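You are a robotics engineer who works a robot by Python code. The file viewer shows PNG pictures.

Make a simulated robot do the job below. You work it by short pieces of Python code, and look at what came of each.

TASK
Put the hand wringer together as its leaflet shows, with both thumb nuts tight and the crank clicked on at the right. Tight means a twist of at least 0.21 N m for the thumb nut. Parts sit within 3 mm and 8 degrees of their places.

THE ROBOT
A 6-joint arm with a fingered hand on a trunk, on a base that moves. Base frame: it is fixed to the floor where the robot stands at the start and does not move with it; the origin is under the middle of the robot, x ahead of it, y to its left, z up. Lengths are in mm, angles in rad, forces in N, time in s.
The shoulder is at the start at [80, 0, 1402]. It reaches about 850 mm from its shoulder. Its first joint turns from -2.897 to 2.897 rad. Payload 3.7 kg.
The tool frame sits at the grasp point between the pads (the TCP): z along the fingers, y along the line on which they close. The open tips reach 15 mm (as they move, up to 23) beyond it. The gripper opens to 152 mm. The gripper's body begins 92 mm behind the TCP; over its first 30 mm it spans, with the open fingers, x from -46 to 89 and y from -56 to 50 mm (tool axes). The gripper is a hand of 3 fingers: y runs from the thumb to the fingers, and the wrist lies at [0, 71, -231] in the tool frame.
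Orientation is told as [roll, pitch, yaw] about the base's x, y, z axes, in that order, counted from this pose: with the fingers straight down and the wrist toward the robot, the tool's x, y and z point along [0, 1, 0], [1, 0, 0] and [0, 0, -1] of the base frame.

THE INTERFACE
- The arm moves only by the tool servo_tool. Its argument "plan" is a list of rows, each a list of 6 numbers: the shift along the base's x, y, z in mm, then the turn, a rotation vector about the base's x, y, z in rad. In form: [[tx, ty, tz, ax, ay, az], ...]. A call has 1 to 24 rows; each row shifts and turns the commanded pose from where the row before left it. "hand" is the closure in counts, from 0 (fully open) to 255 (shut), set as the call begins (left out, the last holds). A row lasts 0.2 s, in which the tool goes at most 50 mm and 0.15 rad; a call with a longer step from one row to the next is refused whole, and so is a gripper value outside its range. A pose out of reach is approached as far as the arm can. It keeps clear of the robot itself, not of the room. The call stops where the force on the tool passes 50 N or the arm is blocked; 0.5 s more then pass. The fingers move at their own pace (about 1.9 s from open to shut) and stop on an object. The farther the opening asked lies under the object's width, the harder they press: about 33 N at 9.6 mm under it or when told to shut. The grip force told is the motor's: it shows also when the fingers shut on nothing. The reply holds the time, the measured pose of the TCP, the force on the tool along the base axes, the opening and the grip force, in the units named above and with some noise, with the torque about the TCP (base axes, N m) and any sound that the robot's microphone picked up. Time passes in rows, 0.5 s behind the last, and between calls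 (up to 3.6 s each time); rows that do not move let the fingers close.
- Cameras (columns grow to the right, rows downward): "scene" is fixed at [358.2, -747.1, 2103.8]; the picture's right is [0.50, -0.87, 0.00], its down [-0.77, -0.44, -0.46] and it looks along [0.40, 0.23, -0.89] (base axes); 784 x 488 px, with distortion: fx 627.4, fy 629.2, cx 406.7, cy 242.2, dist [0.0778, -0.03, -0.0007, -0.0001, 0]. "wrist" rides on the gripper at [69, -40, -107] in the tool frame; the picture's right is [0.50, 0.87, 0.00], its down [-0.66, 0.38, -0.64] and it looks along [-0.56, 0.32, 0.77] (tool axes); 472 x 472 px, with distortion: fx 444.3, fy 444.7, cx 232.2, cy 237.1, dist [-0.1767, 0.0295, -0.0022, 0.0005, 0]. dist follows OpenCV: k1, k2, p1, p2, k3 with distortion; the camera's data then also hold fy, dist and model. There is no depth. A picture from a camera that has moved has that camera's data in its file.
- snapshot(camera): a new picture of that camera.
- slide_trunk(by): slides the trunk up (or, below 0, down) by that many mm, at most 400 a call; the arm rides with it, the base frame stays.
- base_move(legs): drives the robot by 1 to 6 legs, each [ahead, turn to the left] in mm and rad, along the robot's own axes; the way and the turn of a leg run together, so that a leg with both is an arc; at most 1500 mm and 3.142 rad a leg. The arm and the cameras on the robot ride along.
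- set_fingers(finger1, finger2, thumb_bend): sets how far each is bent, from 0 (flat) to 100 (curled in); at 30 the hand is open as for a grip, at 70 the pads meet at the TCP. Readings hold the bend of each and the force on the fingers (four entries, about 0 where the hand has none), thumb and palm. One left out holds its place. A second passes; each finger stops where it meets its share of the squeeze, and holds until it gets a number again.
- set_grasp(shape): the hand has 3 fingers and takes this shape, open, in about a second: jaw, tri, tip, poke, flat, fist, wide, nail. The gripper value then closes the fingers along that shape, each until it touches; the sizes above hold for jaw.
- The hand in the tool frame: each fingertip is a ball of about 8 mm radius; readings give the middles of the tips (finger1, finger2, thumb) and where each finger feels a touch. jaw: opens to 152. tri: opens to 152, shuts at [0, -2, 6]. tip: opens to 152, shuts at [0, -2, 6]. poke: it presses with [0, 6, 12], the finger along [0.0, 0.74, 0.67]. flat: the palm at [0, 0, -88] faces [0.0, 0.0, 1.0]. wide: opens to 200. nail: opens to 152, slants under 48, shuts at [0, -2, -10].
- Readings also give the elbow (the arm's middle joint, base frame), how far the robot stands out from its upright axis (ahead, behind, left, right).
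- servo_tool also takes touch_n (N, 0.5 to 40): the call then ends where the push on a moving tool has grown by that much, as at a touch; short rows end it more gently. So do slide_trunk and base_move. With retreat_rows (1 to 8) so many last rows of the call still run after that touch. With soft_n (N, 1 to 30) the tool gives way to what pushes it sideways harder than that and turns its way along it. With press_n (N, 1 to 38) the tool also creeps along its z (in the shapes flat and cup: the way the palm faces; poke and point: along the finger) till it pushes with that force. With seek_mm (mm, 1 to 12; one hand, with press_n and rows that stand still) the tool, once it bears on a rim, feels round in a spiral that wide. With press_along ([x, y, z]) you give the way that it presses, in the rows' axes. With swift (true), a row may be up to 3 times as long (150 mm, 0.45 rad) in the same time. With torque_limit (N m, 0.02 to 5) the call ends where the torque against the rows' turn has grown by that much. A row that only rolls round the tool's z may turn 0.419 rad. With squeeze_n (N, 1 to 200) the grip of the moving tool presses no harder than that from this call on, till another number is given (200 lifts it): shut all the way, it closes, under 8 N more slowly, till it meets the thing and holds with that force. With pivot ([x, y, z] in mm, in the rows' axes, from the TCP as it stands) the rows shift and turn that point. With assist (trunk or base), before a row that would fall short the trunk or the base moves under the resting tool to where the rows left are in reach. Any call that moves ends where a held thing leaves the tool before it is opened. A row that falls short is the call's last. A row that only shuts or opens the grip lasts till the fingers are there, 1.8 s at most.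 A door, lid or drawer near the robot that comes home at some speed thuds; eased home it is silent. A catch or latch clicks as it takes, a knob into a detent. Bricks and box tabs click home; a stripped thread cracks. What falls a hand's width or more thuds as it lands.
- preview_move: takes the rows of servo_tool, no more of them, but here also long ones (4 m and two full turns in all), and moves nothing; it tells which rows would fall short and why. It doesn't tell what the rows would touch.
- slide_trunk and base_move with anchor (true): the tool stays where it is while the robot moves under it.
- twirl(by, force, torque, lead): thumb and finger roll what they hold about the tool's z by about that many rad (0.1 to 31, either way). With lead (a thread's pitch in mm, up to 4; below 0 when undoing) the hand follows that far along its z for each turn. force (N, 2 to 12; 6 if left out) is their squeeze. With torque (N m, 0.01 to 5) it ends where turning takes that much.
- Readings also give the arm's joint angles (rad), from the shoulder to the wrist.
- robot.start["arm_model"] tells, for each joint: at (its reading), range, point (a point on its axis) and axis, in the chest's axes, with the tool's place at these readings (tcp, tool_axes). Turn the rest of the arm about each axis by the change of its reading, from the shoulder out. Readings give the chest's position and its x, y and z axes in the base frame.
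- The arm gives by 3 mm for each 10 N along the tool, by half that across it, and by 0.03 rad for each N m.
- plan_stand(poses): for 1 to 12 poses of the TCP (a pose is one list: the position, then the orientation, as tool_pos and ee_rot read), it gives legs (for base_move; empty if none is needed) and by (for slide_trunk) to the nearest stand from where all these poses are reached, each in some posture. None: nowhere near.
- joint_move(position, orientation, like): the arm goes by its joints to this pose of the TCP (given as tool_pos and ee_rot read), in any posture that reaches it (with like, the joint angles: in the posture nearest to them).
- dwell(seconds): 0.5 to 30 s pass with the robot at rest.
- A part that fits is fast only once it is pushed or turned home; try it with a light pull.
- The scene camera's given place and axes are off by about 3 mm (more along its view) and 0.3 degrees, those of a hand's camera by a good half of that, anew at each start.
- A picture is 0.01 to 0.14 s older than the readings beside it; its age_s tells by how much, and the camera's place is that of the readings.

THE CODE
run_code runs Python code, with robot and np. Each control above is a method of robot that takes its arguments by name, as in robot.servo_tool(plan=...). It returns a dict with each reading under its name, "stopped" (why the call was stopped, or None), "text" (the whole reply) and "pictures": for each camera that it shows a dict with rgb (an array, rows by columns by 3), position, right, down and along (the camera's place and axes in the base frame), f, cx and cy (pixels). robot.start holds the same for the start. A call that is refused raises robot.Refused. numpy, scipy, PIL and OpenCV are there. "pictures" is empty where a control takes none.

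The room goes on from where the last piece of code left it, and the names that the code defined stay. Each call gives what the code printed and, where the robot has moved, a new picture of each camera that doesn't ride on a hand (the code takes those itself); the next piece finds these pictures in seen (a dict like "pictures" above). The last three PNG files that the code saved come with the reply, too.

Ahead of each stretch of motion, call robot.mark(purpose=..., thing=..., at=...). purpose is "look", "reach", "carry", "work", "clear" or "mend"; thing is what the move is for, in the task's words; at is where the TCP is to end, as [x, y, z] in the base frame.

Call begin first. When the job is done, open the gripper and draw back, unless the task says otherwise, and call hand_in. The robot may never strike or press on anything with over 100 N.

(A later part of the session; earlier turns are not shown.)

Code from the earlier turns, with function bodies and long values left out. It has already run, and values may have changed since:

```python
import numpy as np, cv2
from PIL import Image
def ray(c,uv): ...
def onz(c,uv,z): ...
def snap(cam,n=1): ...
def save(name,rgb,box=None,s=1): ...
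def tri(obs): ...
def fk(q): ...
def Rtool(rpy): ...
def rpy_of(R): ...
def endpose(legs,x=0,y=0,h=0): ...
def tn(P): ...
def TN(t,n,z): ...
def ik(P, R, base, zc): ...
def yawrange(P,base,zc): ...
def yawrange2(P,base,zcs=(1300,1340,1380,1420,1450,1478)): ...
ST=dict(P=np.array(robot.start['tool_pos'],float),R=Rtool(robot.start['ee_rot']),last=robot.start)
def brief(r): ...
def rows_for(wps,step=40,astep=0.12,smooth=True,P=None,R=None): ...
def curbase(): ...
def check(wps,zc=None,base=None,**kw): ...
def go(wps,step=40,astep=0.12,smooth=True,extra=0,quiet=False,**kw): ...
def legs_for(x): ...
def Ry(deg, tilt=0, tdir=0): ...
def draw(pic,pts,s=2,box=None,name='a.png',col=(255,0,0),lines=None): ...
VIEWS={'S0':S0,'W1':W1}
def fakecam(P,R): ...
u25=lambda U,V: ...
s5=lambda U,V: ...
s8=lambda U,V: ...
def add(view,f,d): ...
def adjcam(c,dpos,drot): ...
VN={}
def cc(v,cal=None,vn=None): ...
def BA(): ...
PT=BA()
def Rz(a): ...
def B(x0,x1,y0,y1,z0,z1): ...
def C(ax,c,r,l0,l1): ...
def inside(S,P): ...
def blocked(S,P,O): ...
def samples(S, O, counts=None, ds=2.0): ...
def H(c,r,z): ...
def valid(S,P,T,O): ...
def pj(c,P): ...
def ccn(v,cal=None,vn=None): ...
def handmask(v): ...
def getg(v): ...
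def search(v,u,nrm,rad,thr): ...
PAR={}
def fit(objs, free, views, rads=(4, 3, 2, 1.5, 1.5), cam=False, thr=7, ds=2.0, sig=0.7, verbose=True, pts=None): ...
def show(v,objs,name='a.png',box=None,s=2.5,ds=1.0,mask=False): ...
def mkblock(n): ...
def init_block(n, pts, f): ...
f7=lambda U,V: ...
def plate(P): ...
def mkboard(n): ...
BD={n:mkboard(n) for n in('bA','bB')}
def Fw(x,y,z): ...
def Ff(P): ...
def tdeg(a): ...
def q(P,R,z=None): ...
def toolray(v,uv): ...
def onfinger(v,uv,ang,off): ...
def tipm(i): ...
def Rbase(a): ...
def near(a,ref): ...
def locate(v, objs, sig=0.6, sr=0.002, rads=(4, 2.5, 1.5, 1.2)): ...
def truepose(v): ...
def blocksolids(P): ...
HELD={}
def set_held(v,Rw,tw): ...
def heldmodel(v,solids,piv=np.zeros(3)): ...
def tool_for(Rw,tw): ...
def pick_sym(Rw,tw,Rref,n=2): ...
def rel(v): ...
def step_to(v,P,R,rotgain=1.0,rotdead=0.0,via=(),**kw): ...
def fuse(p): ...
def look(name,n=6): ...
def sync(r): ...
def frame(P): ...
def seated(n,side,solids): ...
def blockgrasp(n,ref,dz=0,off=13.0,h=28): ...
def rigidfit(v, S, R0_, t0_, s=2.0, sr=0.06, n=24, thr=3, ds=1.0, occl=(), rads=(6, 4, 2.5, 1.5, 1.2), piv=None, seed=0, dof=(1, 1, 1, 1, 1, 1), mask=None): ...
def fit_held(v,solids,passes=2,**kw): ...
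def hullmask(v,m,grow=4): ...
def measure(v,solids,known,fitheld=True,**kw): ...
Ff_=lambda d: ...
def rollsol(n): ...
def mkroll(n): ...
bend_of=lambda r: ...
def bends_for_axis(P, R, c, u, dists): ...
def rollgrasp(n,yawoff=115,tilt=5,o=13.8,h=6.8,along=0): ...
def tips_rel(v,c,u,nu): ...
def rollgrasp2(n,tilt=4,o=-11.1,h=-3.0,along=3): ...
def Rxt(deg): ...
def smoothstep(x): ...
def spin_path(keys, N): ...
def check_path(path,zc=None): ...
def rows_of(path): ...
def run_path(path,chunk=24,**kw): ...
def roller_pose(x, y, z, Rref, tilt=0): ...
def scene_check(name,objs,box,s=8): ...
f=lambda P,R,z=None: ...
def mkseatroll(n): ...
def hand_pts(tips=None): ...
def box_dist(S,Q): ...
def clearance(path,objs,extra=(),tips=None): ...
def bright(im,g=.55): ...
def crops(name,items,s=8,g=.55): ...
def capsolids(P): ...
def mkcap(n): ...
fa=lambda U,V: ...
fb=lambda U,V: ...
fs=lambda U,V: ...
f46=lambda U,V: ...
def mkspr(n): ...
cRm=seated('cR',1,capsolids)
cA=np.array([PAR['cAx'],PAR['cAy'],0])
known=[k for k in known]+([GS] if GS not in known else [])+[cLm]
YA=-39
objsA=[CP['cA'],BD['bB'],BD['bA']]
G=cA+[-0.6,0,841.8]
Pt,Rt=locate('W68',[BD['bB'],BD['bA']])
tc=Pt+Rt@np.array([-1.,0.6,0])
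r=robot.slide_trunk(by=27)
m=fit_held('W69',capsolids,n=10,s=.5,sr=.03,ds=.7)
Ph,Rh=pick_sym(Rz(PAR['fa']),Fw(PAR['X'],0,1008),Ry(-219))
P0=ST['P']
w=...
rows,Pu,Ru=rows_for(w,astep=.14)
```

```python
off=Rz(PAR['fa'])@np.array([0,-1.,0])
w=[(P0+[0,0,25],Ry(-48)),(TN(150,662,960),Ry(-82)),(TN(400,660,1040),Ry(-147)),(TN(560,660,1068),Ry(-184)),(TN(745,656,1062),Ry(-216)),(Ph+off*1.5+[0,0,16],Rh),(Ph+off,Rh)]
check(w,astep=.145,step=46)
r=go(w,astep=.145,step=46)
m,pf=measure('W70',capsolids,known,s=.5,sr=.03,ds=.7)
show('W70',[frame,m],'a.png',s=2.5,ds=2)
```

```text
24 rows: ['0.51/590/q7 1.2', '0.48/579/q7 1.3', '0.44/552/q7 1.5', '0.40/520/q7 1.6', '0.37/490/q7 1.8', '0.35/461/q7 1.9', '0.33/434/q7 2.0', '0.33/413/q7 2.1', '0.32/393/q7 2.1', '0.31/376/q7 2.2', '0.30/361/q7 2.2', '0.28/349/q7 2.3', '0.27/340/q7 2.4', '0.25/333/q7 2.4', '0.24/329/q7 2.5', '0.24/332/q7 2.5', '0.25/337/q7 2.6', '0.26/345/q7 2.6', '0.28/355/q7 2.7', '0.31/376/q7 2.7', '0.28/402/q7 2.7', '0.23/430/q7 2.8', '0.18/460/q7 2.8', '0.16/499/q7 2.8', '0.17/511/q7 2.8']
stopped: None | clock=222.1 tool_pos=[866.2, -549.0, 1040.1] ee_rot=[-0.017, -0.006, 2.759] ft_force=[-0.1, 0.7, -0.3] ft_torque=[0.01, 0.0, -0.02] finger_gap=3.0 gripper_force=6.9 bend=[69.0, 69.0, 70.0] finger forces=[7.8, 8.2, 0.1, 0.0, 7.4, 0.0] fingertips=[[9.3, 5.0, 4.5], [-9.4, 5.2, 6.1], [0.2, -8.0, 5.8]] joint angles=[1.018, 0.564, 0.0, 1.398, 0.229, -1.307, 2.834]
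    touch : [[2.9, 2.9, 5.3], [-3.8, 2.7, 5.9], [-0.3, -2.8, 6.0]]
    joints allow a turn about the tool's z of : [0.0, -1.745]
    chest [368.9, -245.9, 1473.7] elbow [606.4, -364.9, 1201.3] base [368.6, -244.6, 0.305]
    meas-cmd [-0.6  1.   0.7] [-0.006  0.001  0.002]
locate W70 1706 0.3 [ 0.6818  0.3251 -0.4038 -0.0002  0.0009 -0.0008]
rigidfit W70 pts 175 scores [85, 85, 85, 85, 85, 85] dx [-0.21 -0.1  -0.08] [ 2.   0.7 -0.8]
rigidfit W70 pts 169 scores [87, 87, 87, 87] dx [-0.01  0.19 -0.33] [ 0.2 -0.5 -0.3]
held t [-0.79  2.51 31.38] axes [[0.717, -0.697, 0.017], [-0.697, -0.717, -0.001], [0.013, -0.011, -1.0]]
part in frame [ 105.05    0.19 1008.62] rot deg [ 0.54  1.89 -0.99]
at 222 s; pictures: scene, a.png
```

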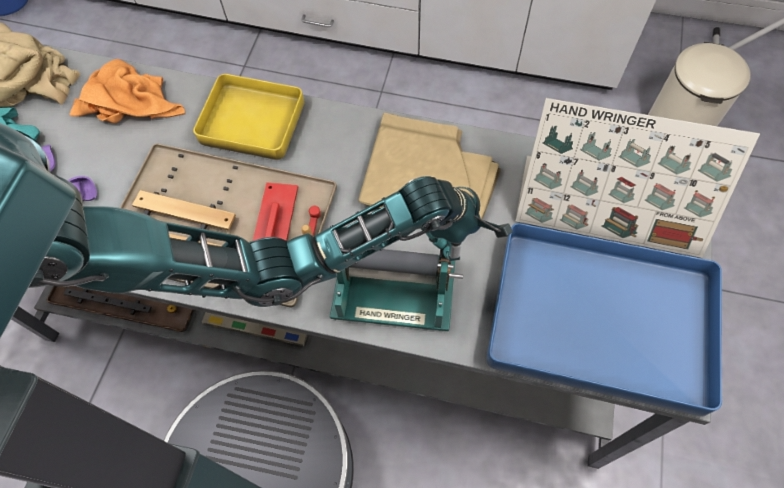

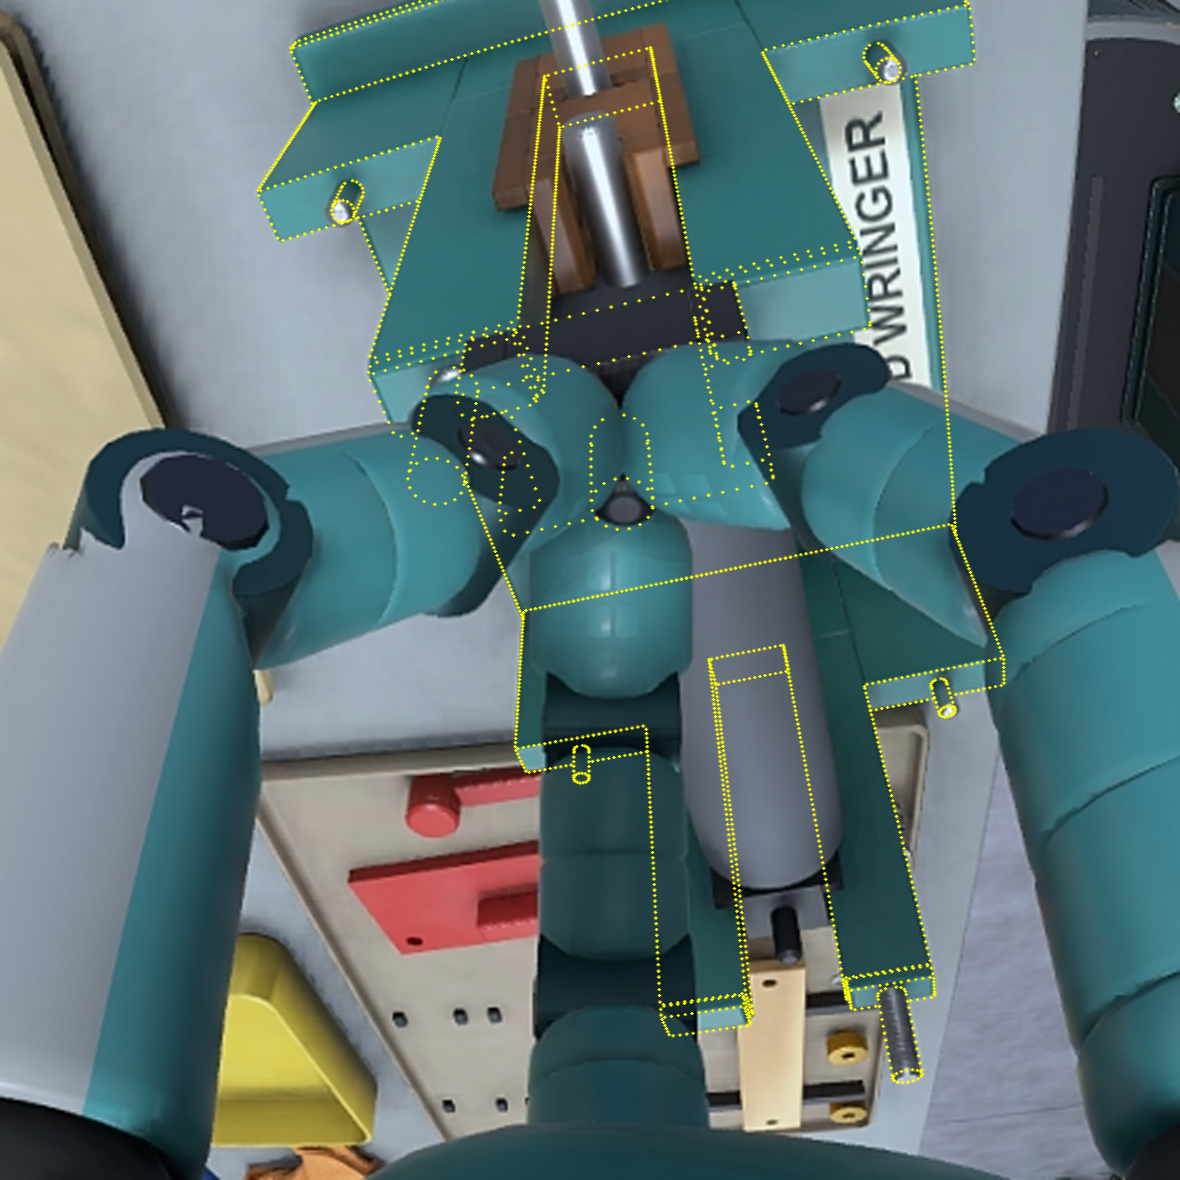

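```python
show('W70',[m],'a.png',box=(160,80,330,230),s=7,ds=1.5)
save('b.png',bright(VIEWS['W70']['rgb'],.5),(160,80,330,230),7)
```

```text
at 222 s; pictures: a.png, b.png
```

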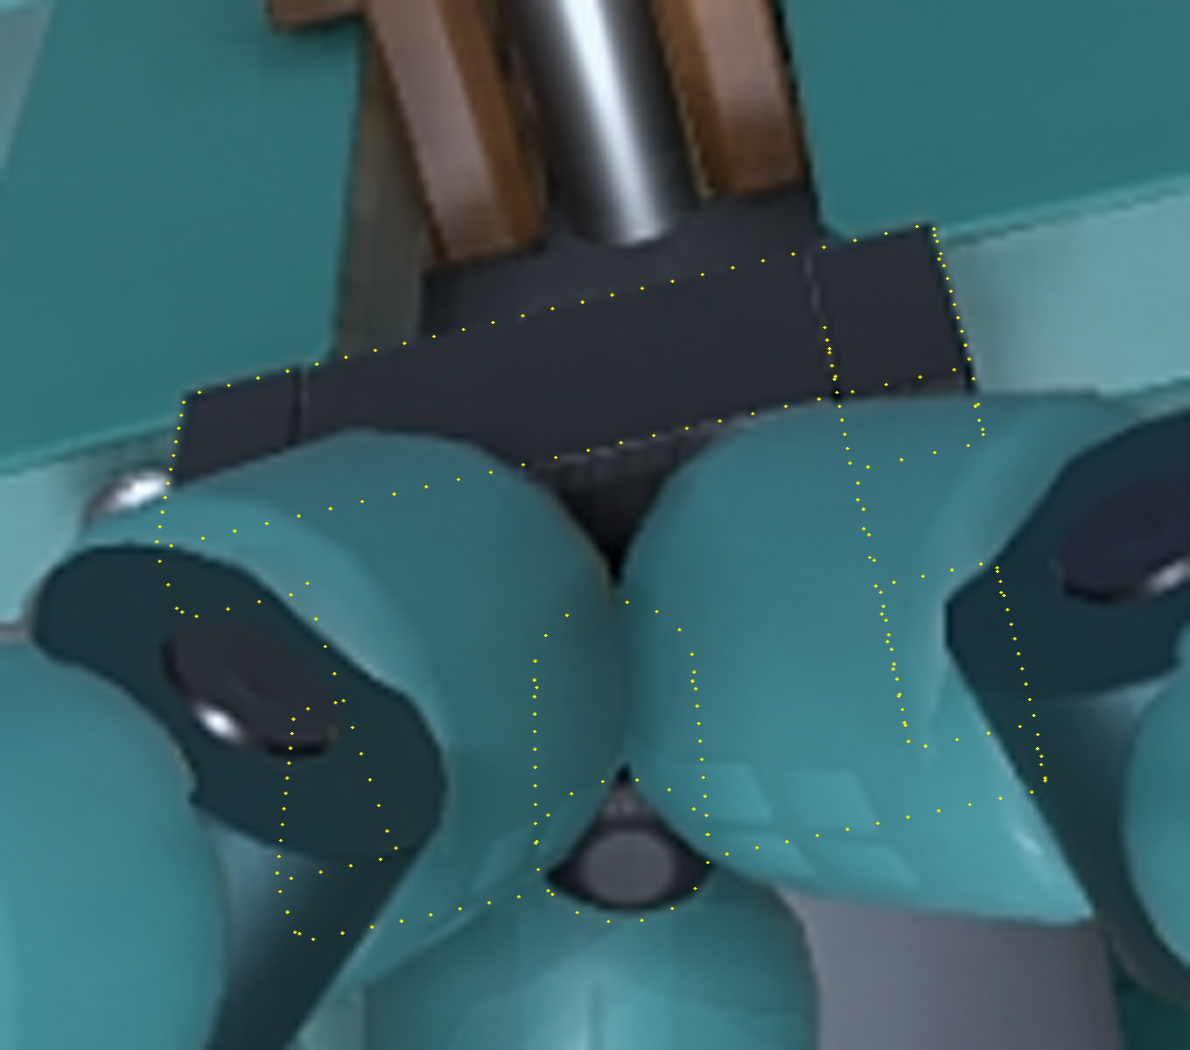

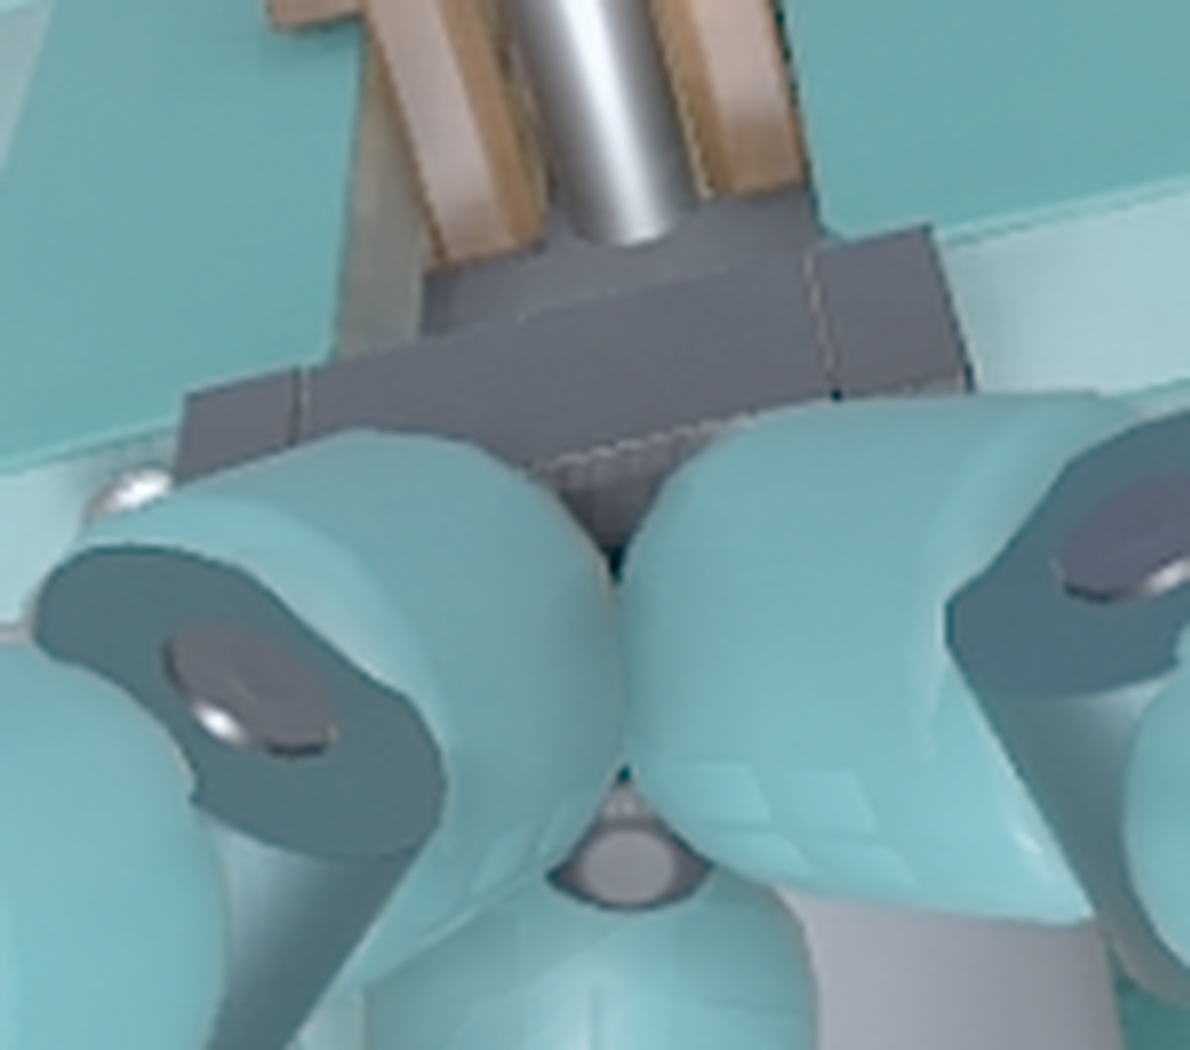

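```python
Pt,Rt=truepose('W70')
P1,R1=pick_sym(Rz(PAR['fa']),Fw(PAR['X'],0,1002),Rt)
P2,R2=pick_sym(Rz(PAR['fa']),Fw(PAR['X'],0,984.2),Rt)
d=(R2-Rt)@HELD['t']
r=step_to('W70',P2,R2,rotdead=.05,via=[(P1+d,None)],step=5,touch_n=3)
m,pf=measure('W71',capsolids,known,s=.5,sr=.03,ds=.7)
show('W71',[frame,m],'a.png',box=(100,20,372,260),s=4.5,ds=2)
```

```text
stopped: None | clock=223.8 tool_pos=[865.5, -549.1, 1016.2] ee_rot=[-0.019, -0.006, 2.76] ft_force=[0.8, -0.5, -0.5] ft_torque=[-0.01, -0.04, 0.02] finger_gap=3.1 gripper_force=6.9 bend=[69.0, 69.0, 70.0] finger forces=[6.9, 7.1, 0.1, 0.1, 6.1, 0.0] fingertips=[[9.3, 5.0, 4.5], [-10.5, 6.1, 6.0], [0.2, -8.0, 5.8]] joint angles=[1.019, 0.546, 0.0, 1.337, 0.236, -1.23, 2.815]
    touch : [[3.4, 3.3, 6.5], [-4.9, 3.5, 6.0], [-0.1, -1.6, 5.9]]
    joints allow a turn about the tool's z of : [0.175, -1.571]
    chest [369.2, -246.6, 1473.7] elbow [602.6, -359.2, 1202.7] base [368.6, -244.6, 0.305]
    meas-cmd [-2.3  0.7  0.7] [ 0.002 -0.001  0.001]
locate W71 1556 0.29 [ 0.4918  0.5646 -0.7535 -0.0006  0.0011  0.0004]
rigidfit W71 pts 177 scores [101, 101, 101, 101, 101, 101] dx [ 0.33  0.16 -0.27] [ 0.2 -0.2  0.5]
rigidfit W71 pts 179 scores [101, 101, 101, 101] dx [-0.02  0.06 -0.13] [-0. -0. -0.]
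held t [-1.1   2.36 31.75] axes [[0.711, -0.703, 0.018], [-0.703, -0.711, -0.007], [0.017, -0.008, -1.0]]
part in frame [104.4   -0.37 983.34] rot deg [ 0.83  2.   -0.5 ]
at 224 s; pictures: scene, a.png
```

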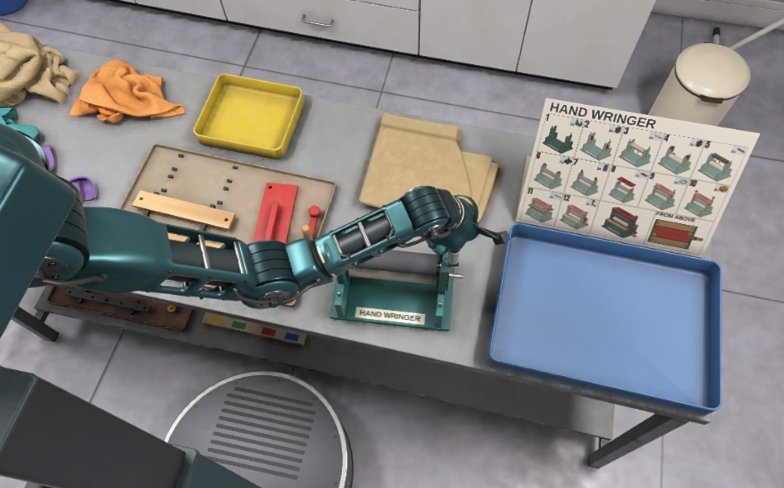

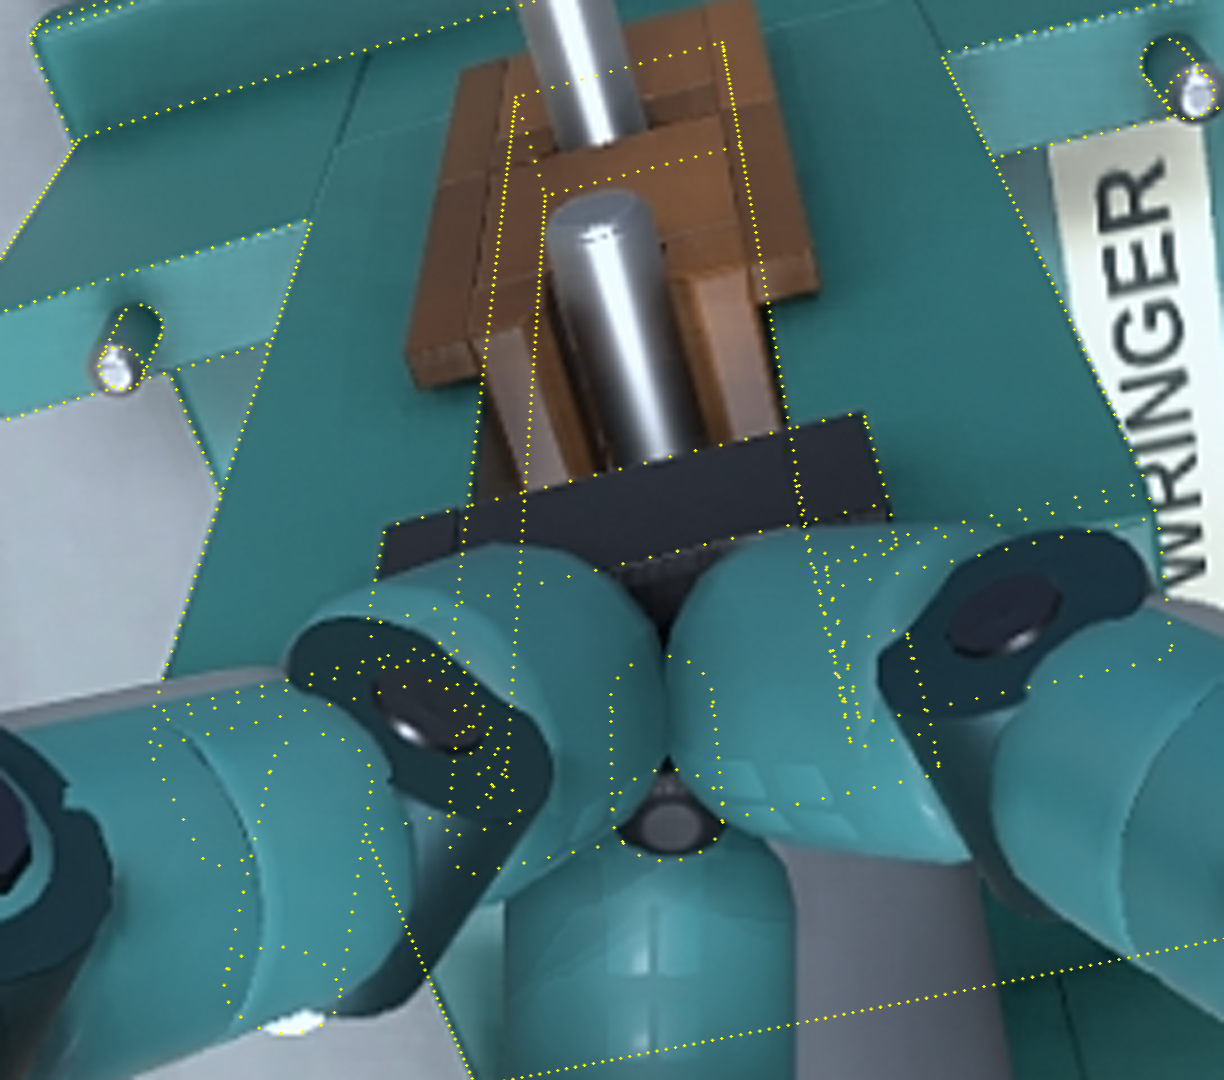

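```python
robot.mark(purpose='clear',thing='second cap',at=[float(x) for x in ST['P']+[0,0,35]])
r=robot.servo_tool(plan=[[0]*6],hand=223); ST['last']=r; print(r['finger forces'],r['ft_force'])
look('W72'); locate('W72',known)
show('W72',[cRm],'a.png',box=(100,0,372,260),s=4,ds=2)
PAR.update(sAx=PT['sA'][0],sAy=PT['sA'][1],sBx=PT['sB'][0],sBy=PT['sB'][1],spr=8.3,spi=6.5,sph=28.)
SP={n:mkspr(n) for n in('sA','sB')}
items=[]
for n in('sA','sB'):
    for v in VIEWS:
        if 'Rt' not in VIEWS[v]: continue
        c=ccn(v); P=np.array([[PAR[n+'x'],PAR[n+'y'],822]]); u=pj(c,P)[0]; d=np.linalg.norm(P[0]-c['position'])
        if 10<u[0]<460 and 10<u[1]<460 and d<330 and not handmask(v)[int(u[1]),int(u[0])]: print(n,v,u.round(),round(d))
```

```text
[0.1, 0.1, 0.0, 0.0, 0.0, 0.1] [-0.5, 0.3, -0.1]
locate W72 1521 0.3 [ 0.5979  0.4493 -1.0053  0.0001  0.0017  0.0004]
sA W16 [179. 188.] 199
sA W17 [174. 230.] 172
sA W18 [174. 229.] 172
sA W19 [245.  57.] 313
sA W22 [395. 163.] 284
sA W40 [306. 122.] 191
sA W51 [399. 165.] 281
sB W16 [344. 105.] 184
sB W17 [368. 138.] 155
sB W18 [368. 138.] 155
sB W19 [361.  31.] 319
sB W40 [346. 252.] 237
sB W41 [356. 306.] 212
sB W42 [359. 305.] 214
at 225 s; pictures: scene, a.png
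```

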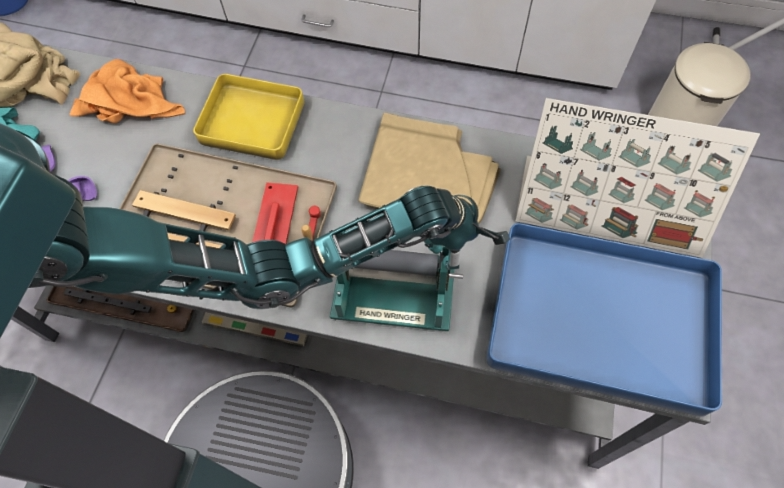

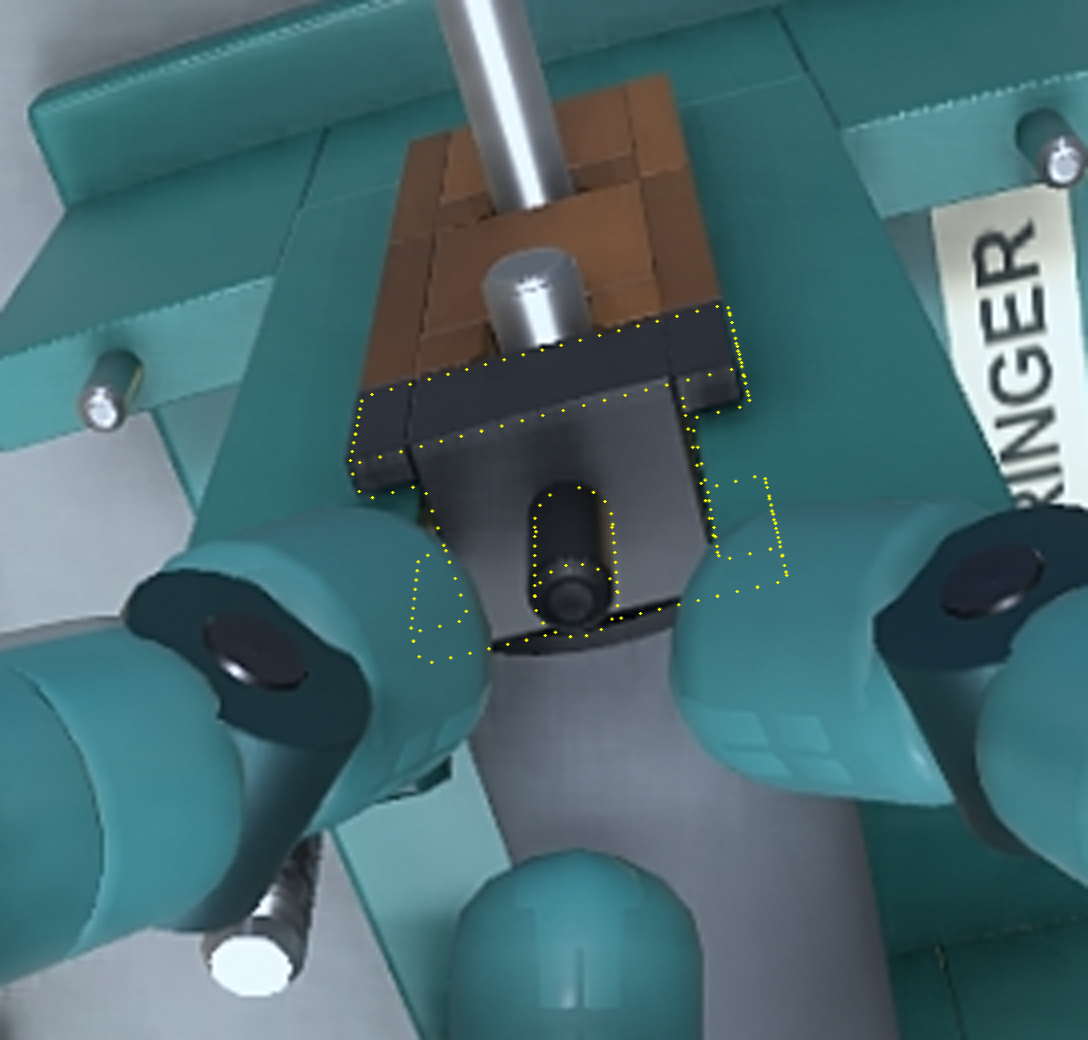

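```python
known.append(cRm)
def panel(name,items,half=45,s=5,ds=1.5,ncol=3,g=None):
    ims=[]
    for v,P,ms in items:
        u=pj(ccn(v),np.array([P],float))[0]; H_,W_=VIEWS[v]['rgb'].shape[:2]
        x=int(np.clip(u[0]-half,0,W_-2*half)); y=int(np.clip(u[1]-half,0,H_-2*half))
        im=show(v,ms,None,box=(x,y,x+2*half,y+2*half),s=s,ds=ds)
        if g: im=bright(im,g)
        im=np.ascontiguousarray(im); cv2.putText(im,'%s %d,%d'%(v,x,y),(4,16),0,.55,(255,255,255),1,cv2.LINE_AA); ims.append(im)
    while len(ims)%ncol: ims.append(ims[0]*0)
    Image.fromarray(np.vstack([np.hstack(ims[i:i+ncol]) for i in range(0,len(ims),ncol)])).save(name)
sp=lambda n:[PAR[n+'x'],PAR[n+'y'],822]
panel('a.png',[(v,sp('sA'),[SP['sA']]) for v in('W16','W17','W40')]+[(v,sp('sB'),[SP['sB']]) for v in('W16','W17','W41')],half=50,s=5)
```

```text
at 225 s; pictures: a.png
```

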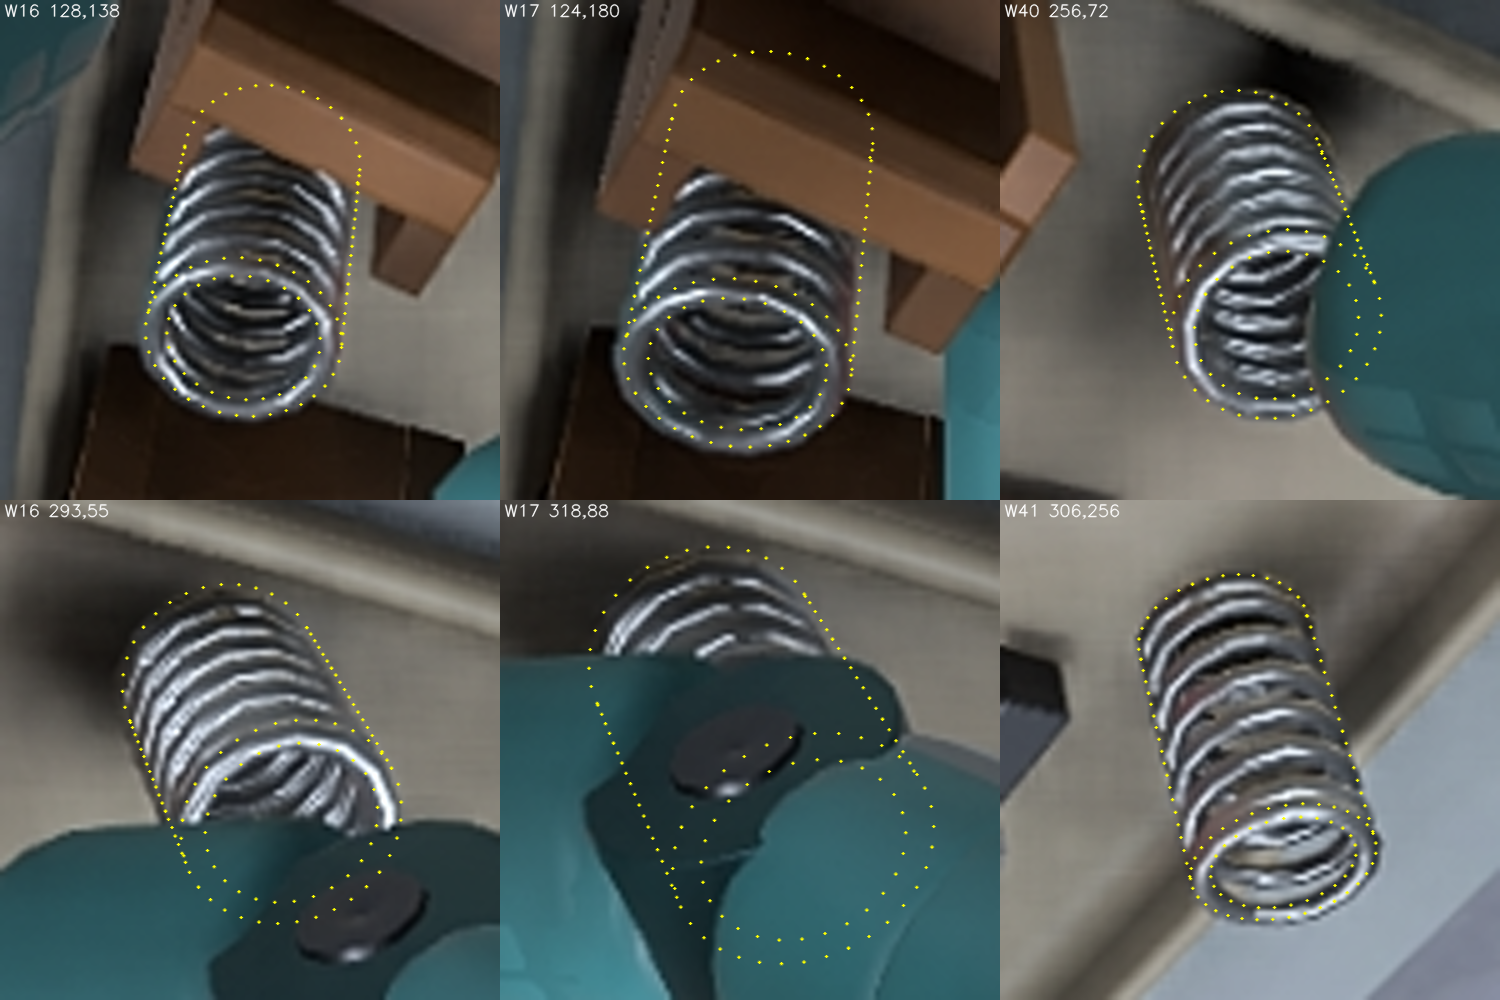

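```python
PAR.update(sph=28.8,sAx=PAR['sAx']+0.,sAy=PAR['sAy'])
sA=np.array([PAR['sAx'],PAR['sAy'],0]); sB=np.array([PAR['sBx'],PAR['sBy'],0])
ST['P'],ST['R']=truepose('W72'); P0=ST['P']; b,zc=curbase()
for y in (-195,-185,-175,-165,-150):
    print(y,q(sA+[0,0,839],Ry(y))[:60],'|',q(sB+[0,0,839],Ry(y))[:60])
YS=-172
w=[(P0+[0,0,34],None),(TN(740,660,1058),Ry(-214)),(TN(570,662,1060),Ry(-188)),(TN(500,645,1025),Ry(-178)),(TN(464,630,940),Ry(YS)),(sA+[0,0,868],Ry(YS))]
check(w)
rows,Pu,Ru=rows_for(w)
tips=np.array([[20,11.5,6.3],[-20,11.5,6.3],[0,-23,6.3]])
clearance([(P,R.as_matrix()) for P,R in zip(Pu,Ru)],[frame],tips=tips)
```

```text
-195 m0.11 D461 q=[ 0.44 -0.2   0.    1.66  0.16 -0.78  2.89] elb | m-0.10 D432 q=[ 0.24 -0.4   0.    1.81 -0.02 -0.71 -3.1 ] el
-185 m0.41 D463 q=[ 0.49 -0.19  0.    1.65  0.34 -0.84  2.59] elb | m0.20 D432 q=[ 0.32 -0.39  0.    1.81  0.22 -0.74  2.8 ] elb
-175 m0.67 D466 q=[ 0.54 -0.17  0.    1.64  0.49 -0.93  2.33] elb | m0.53 D434 q=[ 0.39 -0.38  0.    1.8   0.41 -0.82  2.47] elb
-165 m0.89 D470 q=[ 0.58 -0.15  0.    1.62  0.59 -1.04  2.11] elb | m0.78 D437 q=[ 0.45 -0.36  0.    1.79  0.55 -0.94  2.21] elb
-150 m0.79 D478 q=[ 0.62 -0.1   0.    1.57  0.67 -1.22  1.85] elb | m0.81 D442 q=[ 0.52 -0.32  0.    1.76  0.66 -1.14  1.9 ] elb
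14 rows: ['0.19/521/q7 2.8', '0.17/513/q7 2.8', '0.17/487/q7 2.8', '0.20/457/q7 2.8', '0.24/432/q7 2.8', '0.26/409/q7 2.7', '0.29/387/q7 2.7', '0.30/367/q7 2.7', '0.34/355/q7 2.7', '0.38/346/q7 2.6', '0.42/357/q7 2.6', '0.50/374/q7 2.5', '0.58/397/q7 2.4', '0.64/427/q7 2.4', '0.68/442/q7 2.3']
clear 0(5) 8(13) 15(13) 40(13) 75(13) 59(9) 39(9) 35(5) 23(5) 30(6) 28(7) 36(7) 30(1) 20(1) 21(1)
at 225 s; pictures: none, as the robot has not moved
```

```python
YS=-162
robot.mark(purpose='reach',thing='first spring',at=[float(x) for x in sA+[0,0,838.5]])
w=[(P0+[0,0,34],None),(TN(740,660,1058),Ry(-213)),(TN(570,662,1060),Ry(-184)),(TN(500,645,1025),Ry(-172)),(TN(464,630,940),Ry(YS)),(sA+[0,0,864],Ry(YS))]
r=go(w,hand=205)
look('W73')
objs=[SP['sA'],SP['sB'],plate]
Pt,Rt=locate('W73',objs)
print(Pt-sA,Pt-np.array(r['tool_pos']))
show('W73',objs,'a.png',s=2.5,ds=2)
```

```text
stopped: None | clock=228.2 tool_pos=[735.9, -248.2, 863.6] ee_rot=[0.0, 0.0, -2.522] ft_force=[0.4, 0.2, -0.1] ft_torque=[-0.01, 0.01, -0.01] finger_gap=28.8 gripper_force=0.0 bend=[62.0, 62.0, 62.0] finger forces=[0.1, 0.0, 0.1, 0.1, 0.0, 0.0] fingertips=[[19.6, 12.1, 7.0], [-19.3, 11.7, 6.7], [0.2, -24.6, 6.2]] joint angles=[0.586, -0.161, 0.0, 1.723, 0.583, -1.154, 2.114]
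    joints allow a turn about the tool's z of : [0.524, -1.396]
    chest [369.0, -246.4, 1473.7] elbow [426.6, -216.9, 1130.9] base [368.6, -244.6, 0.305]
    meas-cmd [-1.3 -0.2 -0.4] [0. 0. 0.]
locate W73 158 0.19 [ 0.0741  0.367   0.5677  0.002  -0.0003 -0.0016]
[  0.22497247  -0.18743415 864.37814741] [1.51072188 0.01848714 0.77814741]
at 228 s; pictures: scene, a.png
```

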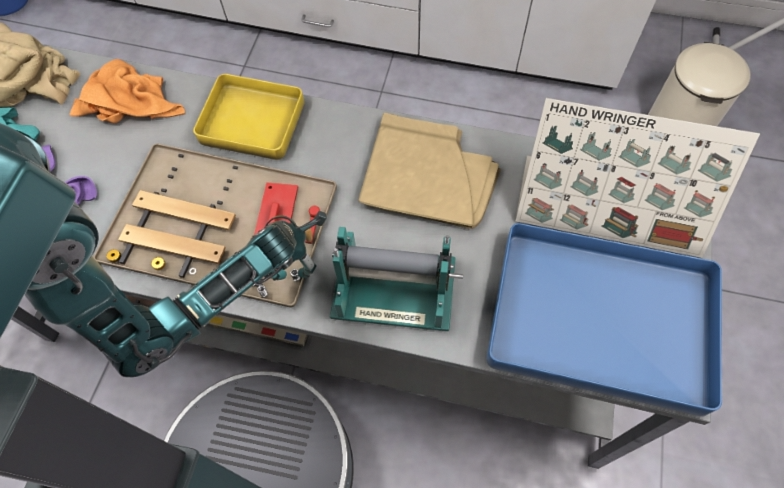

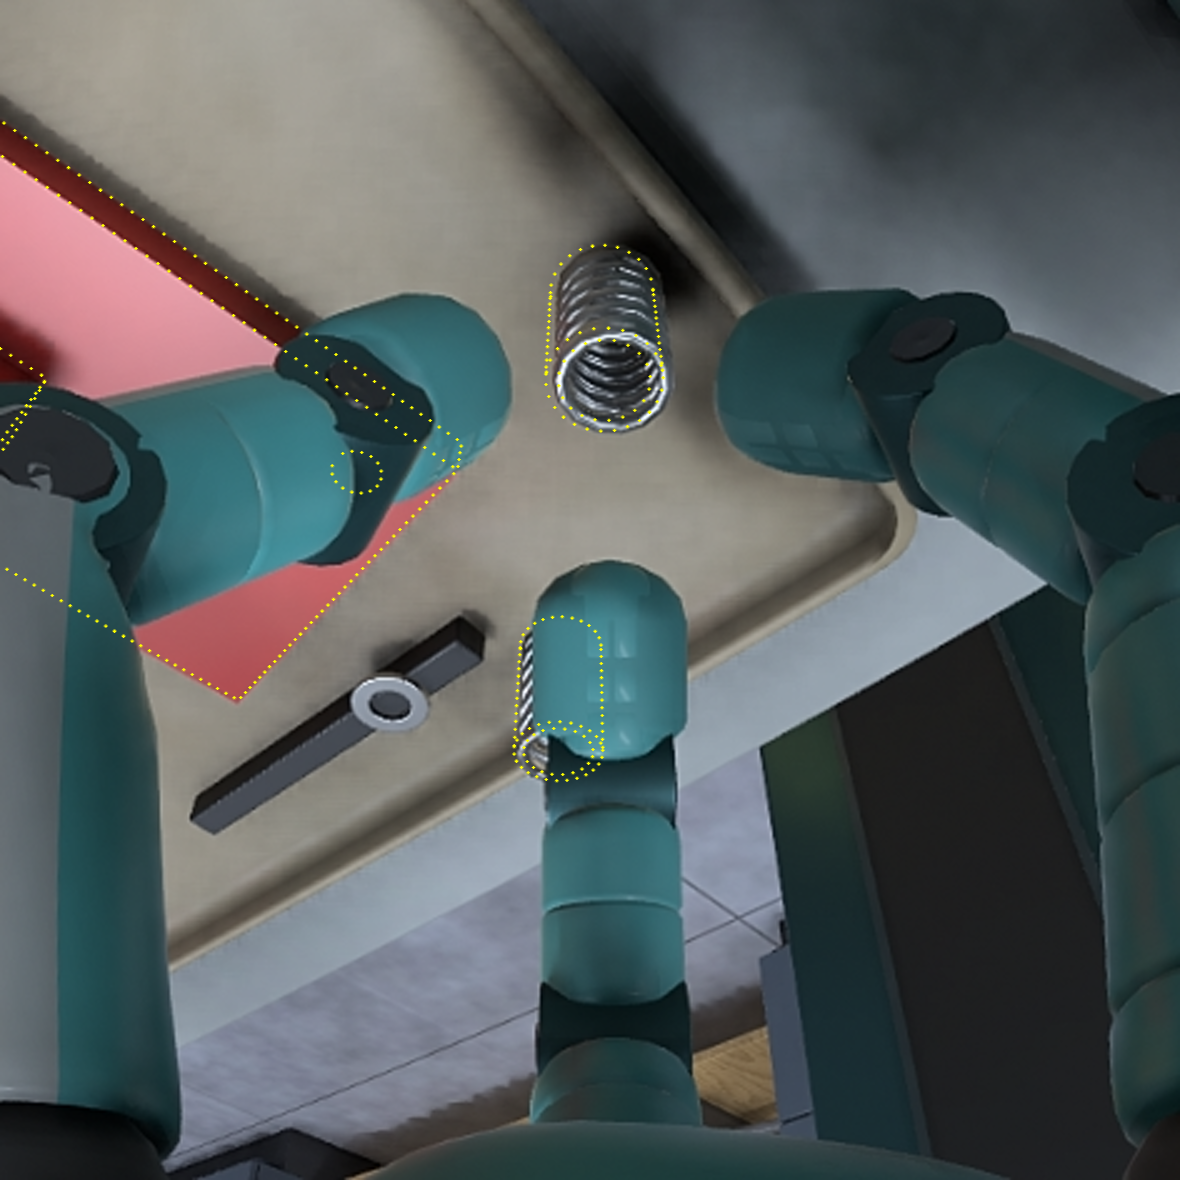

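```python
pA=onz(ccn('W73'),[u25(613,383)],835.0)[0]; print(pA-sA)
PAR['sAx'],PAR['sAy']=pA[:2]; sA=np.array([pA[0],pA[1],0])
G=sA+[0,0,838.4]
r=step_to('W73',G,Ry(YS),rotdead=.015,via=[(sA+[0,0,851],None)],step=9)
look('W74'); Pt,Rt=locate('W74',[plate,SP['sB'],SP['sA']]); print(Pt-sA,Pt-np.array(r['tool_pos']))
print((Pt+VIEWS['W74']['tips']@Rt.T-sA).round(1))
show('W74',objs,'a.png',box=(100,40,372,330),s=4,ds=2)
```

```text
[ -1.2286354   -0.86811515 835.        ]
stopped: None | clock=229.5 tool_pos=[734.4, -246.9, 837.8] ee_rot=[-0.002, 0.0, -2.522] ft_force=[1.3, -0.9, -1.0] ft_torque=[0.0, 0.0, 0.03] finger_gap=28.8 gripper_force=0.1 bend=[62.0, 62.0, 62.0] finger forces=[0.0, 0.0, 0.1, 0.1, 0.0, 0.1] fingertips=[[19.6, 12.1, 7.0], [-19.3, 11.7, 6.7], [0.2, -24.6, 6.2]] joint angles=[0.59, -0.152, 0.0, 1.621, 0.611, -1.079, 2.053]
    joints allow a turn about the tool's z of : [0.524, -1.745]
    chest [368.9, -246.3, 1473.7] elbow [426.5, -217.3, 1130.1] base [368.6, -244.6, 0.305]
    meas-cmd [-1.6  2.  -0.6] [-0.     0.     0.001]
locate W74 178 0.2 [0.1144 0.5084 0.8984 0.0025 0.0004 0.0007]
[ -0.90802002   1.19646696 839.50402069] [ 0.649094   -0.76572689  1.70402069]
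[[  0.6 -21.8 832.4]
 [-21.7  10.1 832.9]
 [ 19.2  15.4 833.3]]
at 229 s; pictures: scene, a.png
```

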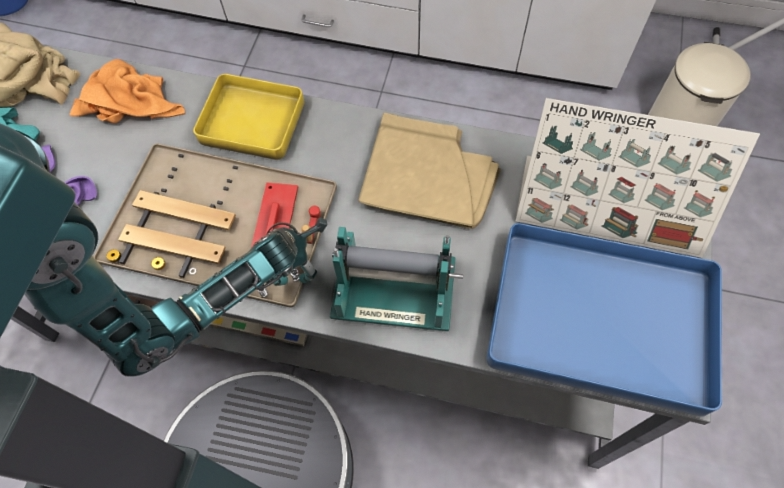

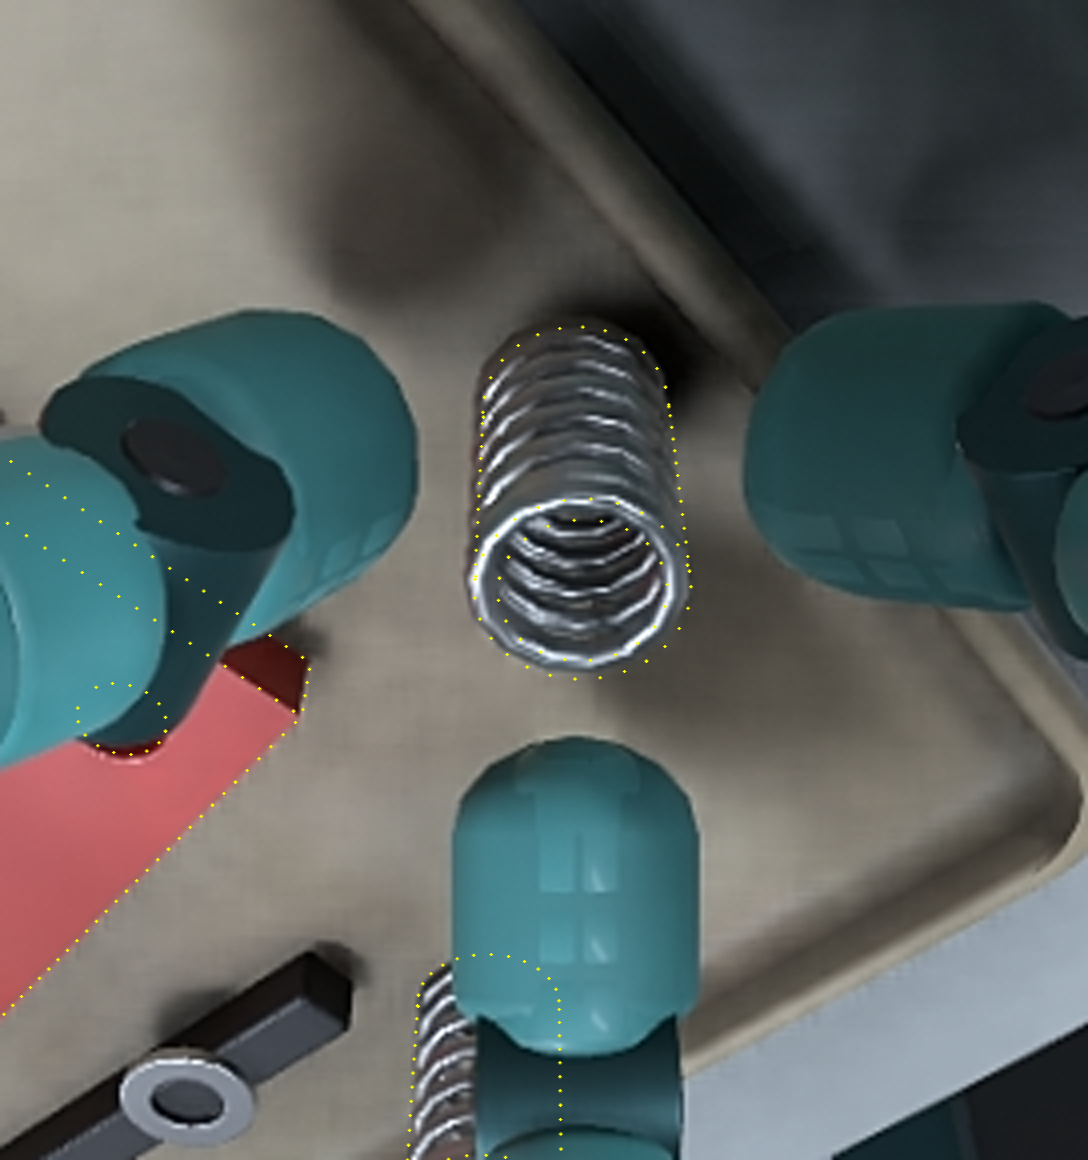

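```python
r=robot.servo_tool(plan=[[0]*6]*2,hand=255,squeeze_n=8); ST['last']=r; brief(r)
look('W75'); VN['W75']=VN['W74'].copy(); Pt,Rt=locate('W75',[plate]); print(Pt-sA)
def sprsolids(P): return [C(2,(0,0),P['spr'],0,P['sph']),H((0,0),P['spi'],P['sph'])]
tp=np.array(r['fingertips']).mean(0); tc=Pt+Rt@tp
set_held('W75',np.eye(3),np.array([tc[0],tc[1],PAR['zt']])); m=heldmodel('W75',sprsolids)
show('W75',[m,plate],'a.png',box=(100,40,372,330),s=4,ds=2)
```

```text
stopped: None | clock=230.8 tool_pos=[734.4, -247.0, 837.6] ee_rot=[0.0, 0.0, -2.522] ft_force=[-0.9, -0.3, 0.4] ft_torque=[0.03, 0.02, 0.02] finger_gap=13.0 gripper_force=7.5 bend=[67.0, 66.0, 67.0] finger forces=[7.9, 7.0, 0.1, 0.1, 7.8, 0.1] fingertips=[[13.4, 7.3, 6.0], [-13.4, 8.4, 4.8], [-0.3, -14.0, 5.8]] joint angles=[0.59, -0.154, 0.0, 1.621, 0.611, -1.077, 2.051]
    mean force : [-0.39, -0.1, 0.03]
    touch : [[7.5, 4.0, 6.5], [-8.5, 4.5, 5.5], [1.1, -8.0, 6.1]]
    joints allow a turn about the tool's z of : [0.524, -1.745]
    chest [369.1, -246.4, 1473.6] elbow [426.5, -217.3, 1130.1] base [368.6, -244.6, 0.305]
locate W75 56 0.06 [-0.237   0.5328  0.3133  0.0014  0.0004  0.0003]
[ -1.21481463   0.98095074 838.64517333]
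at 231 s; pictures: scene, a.png
```

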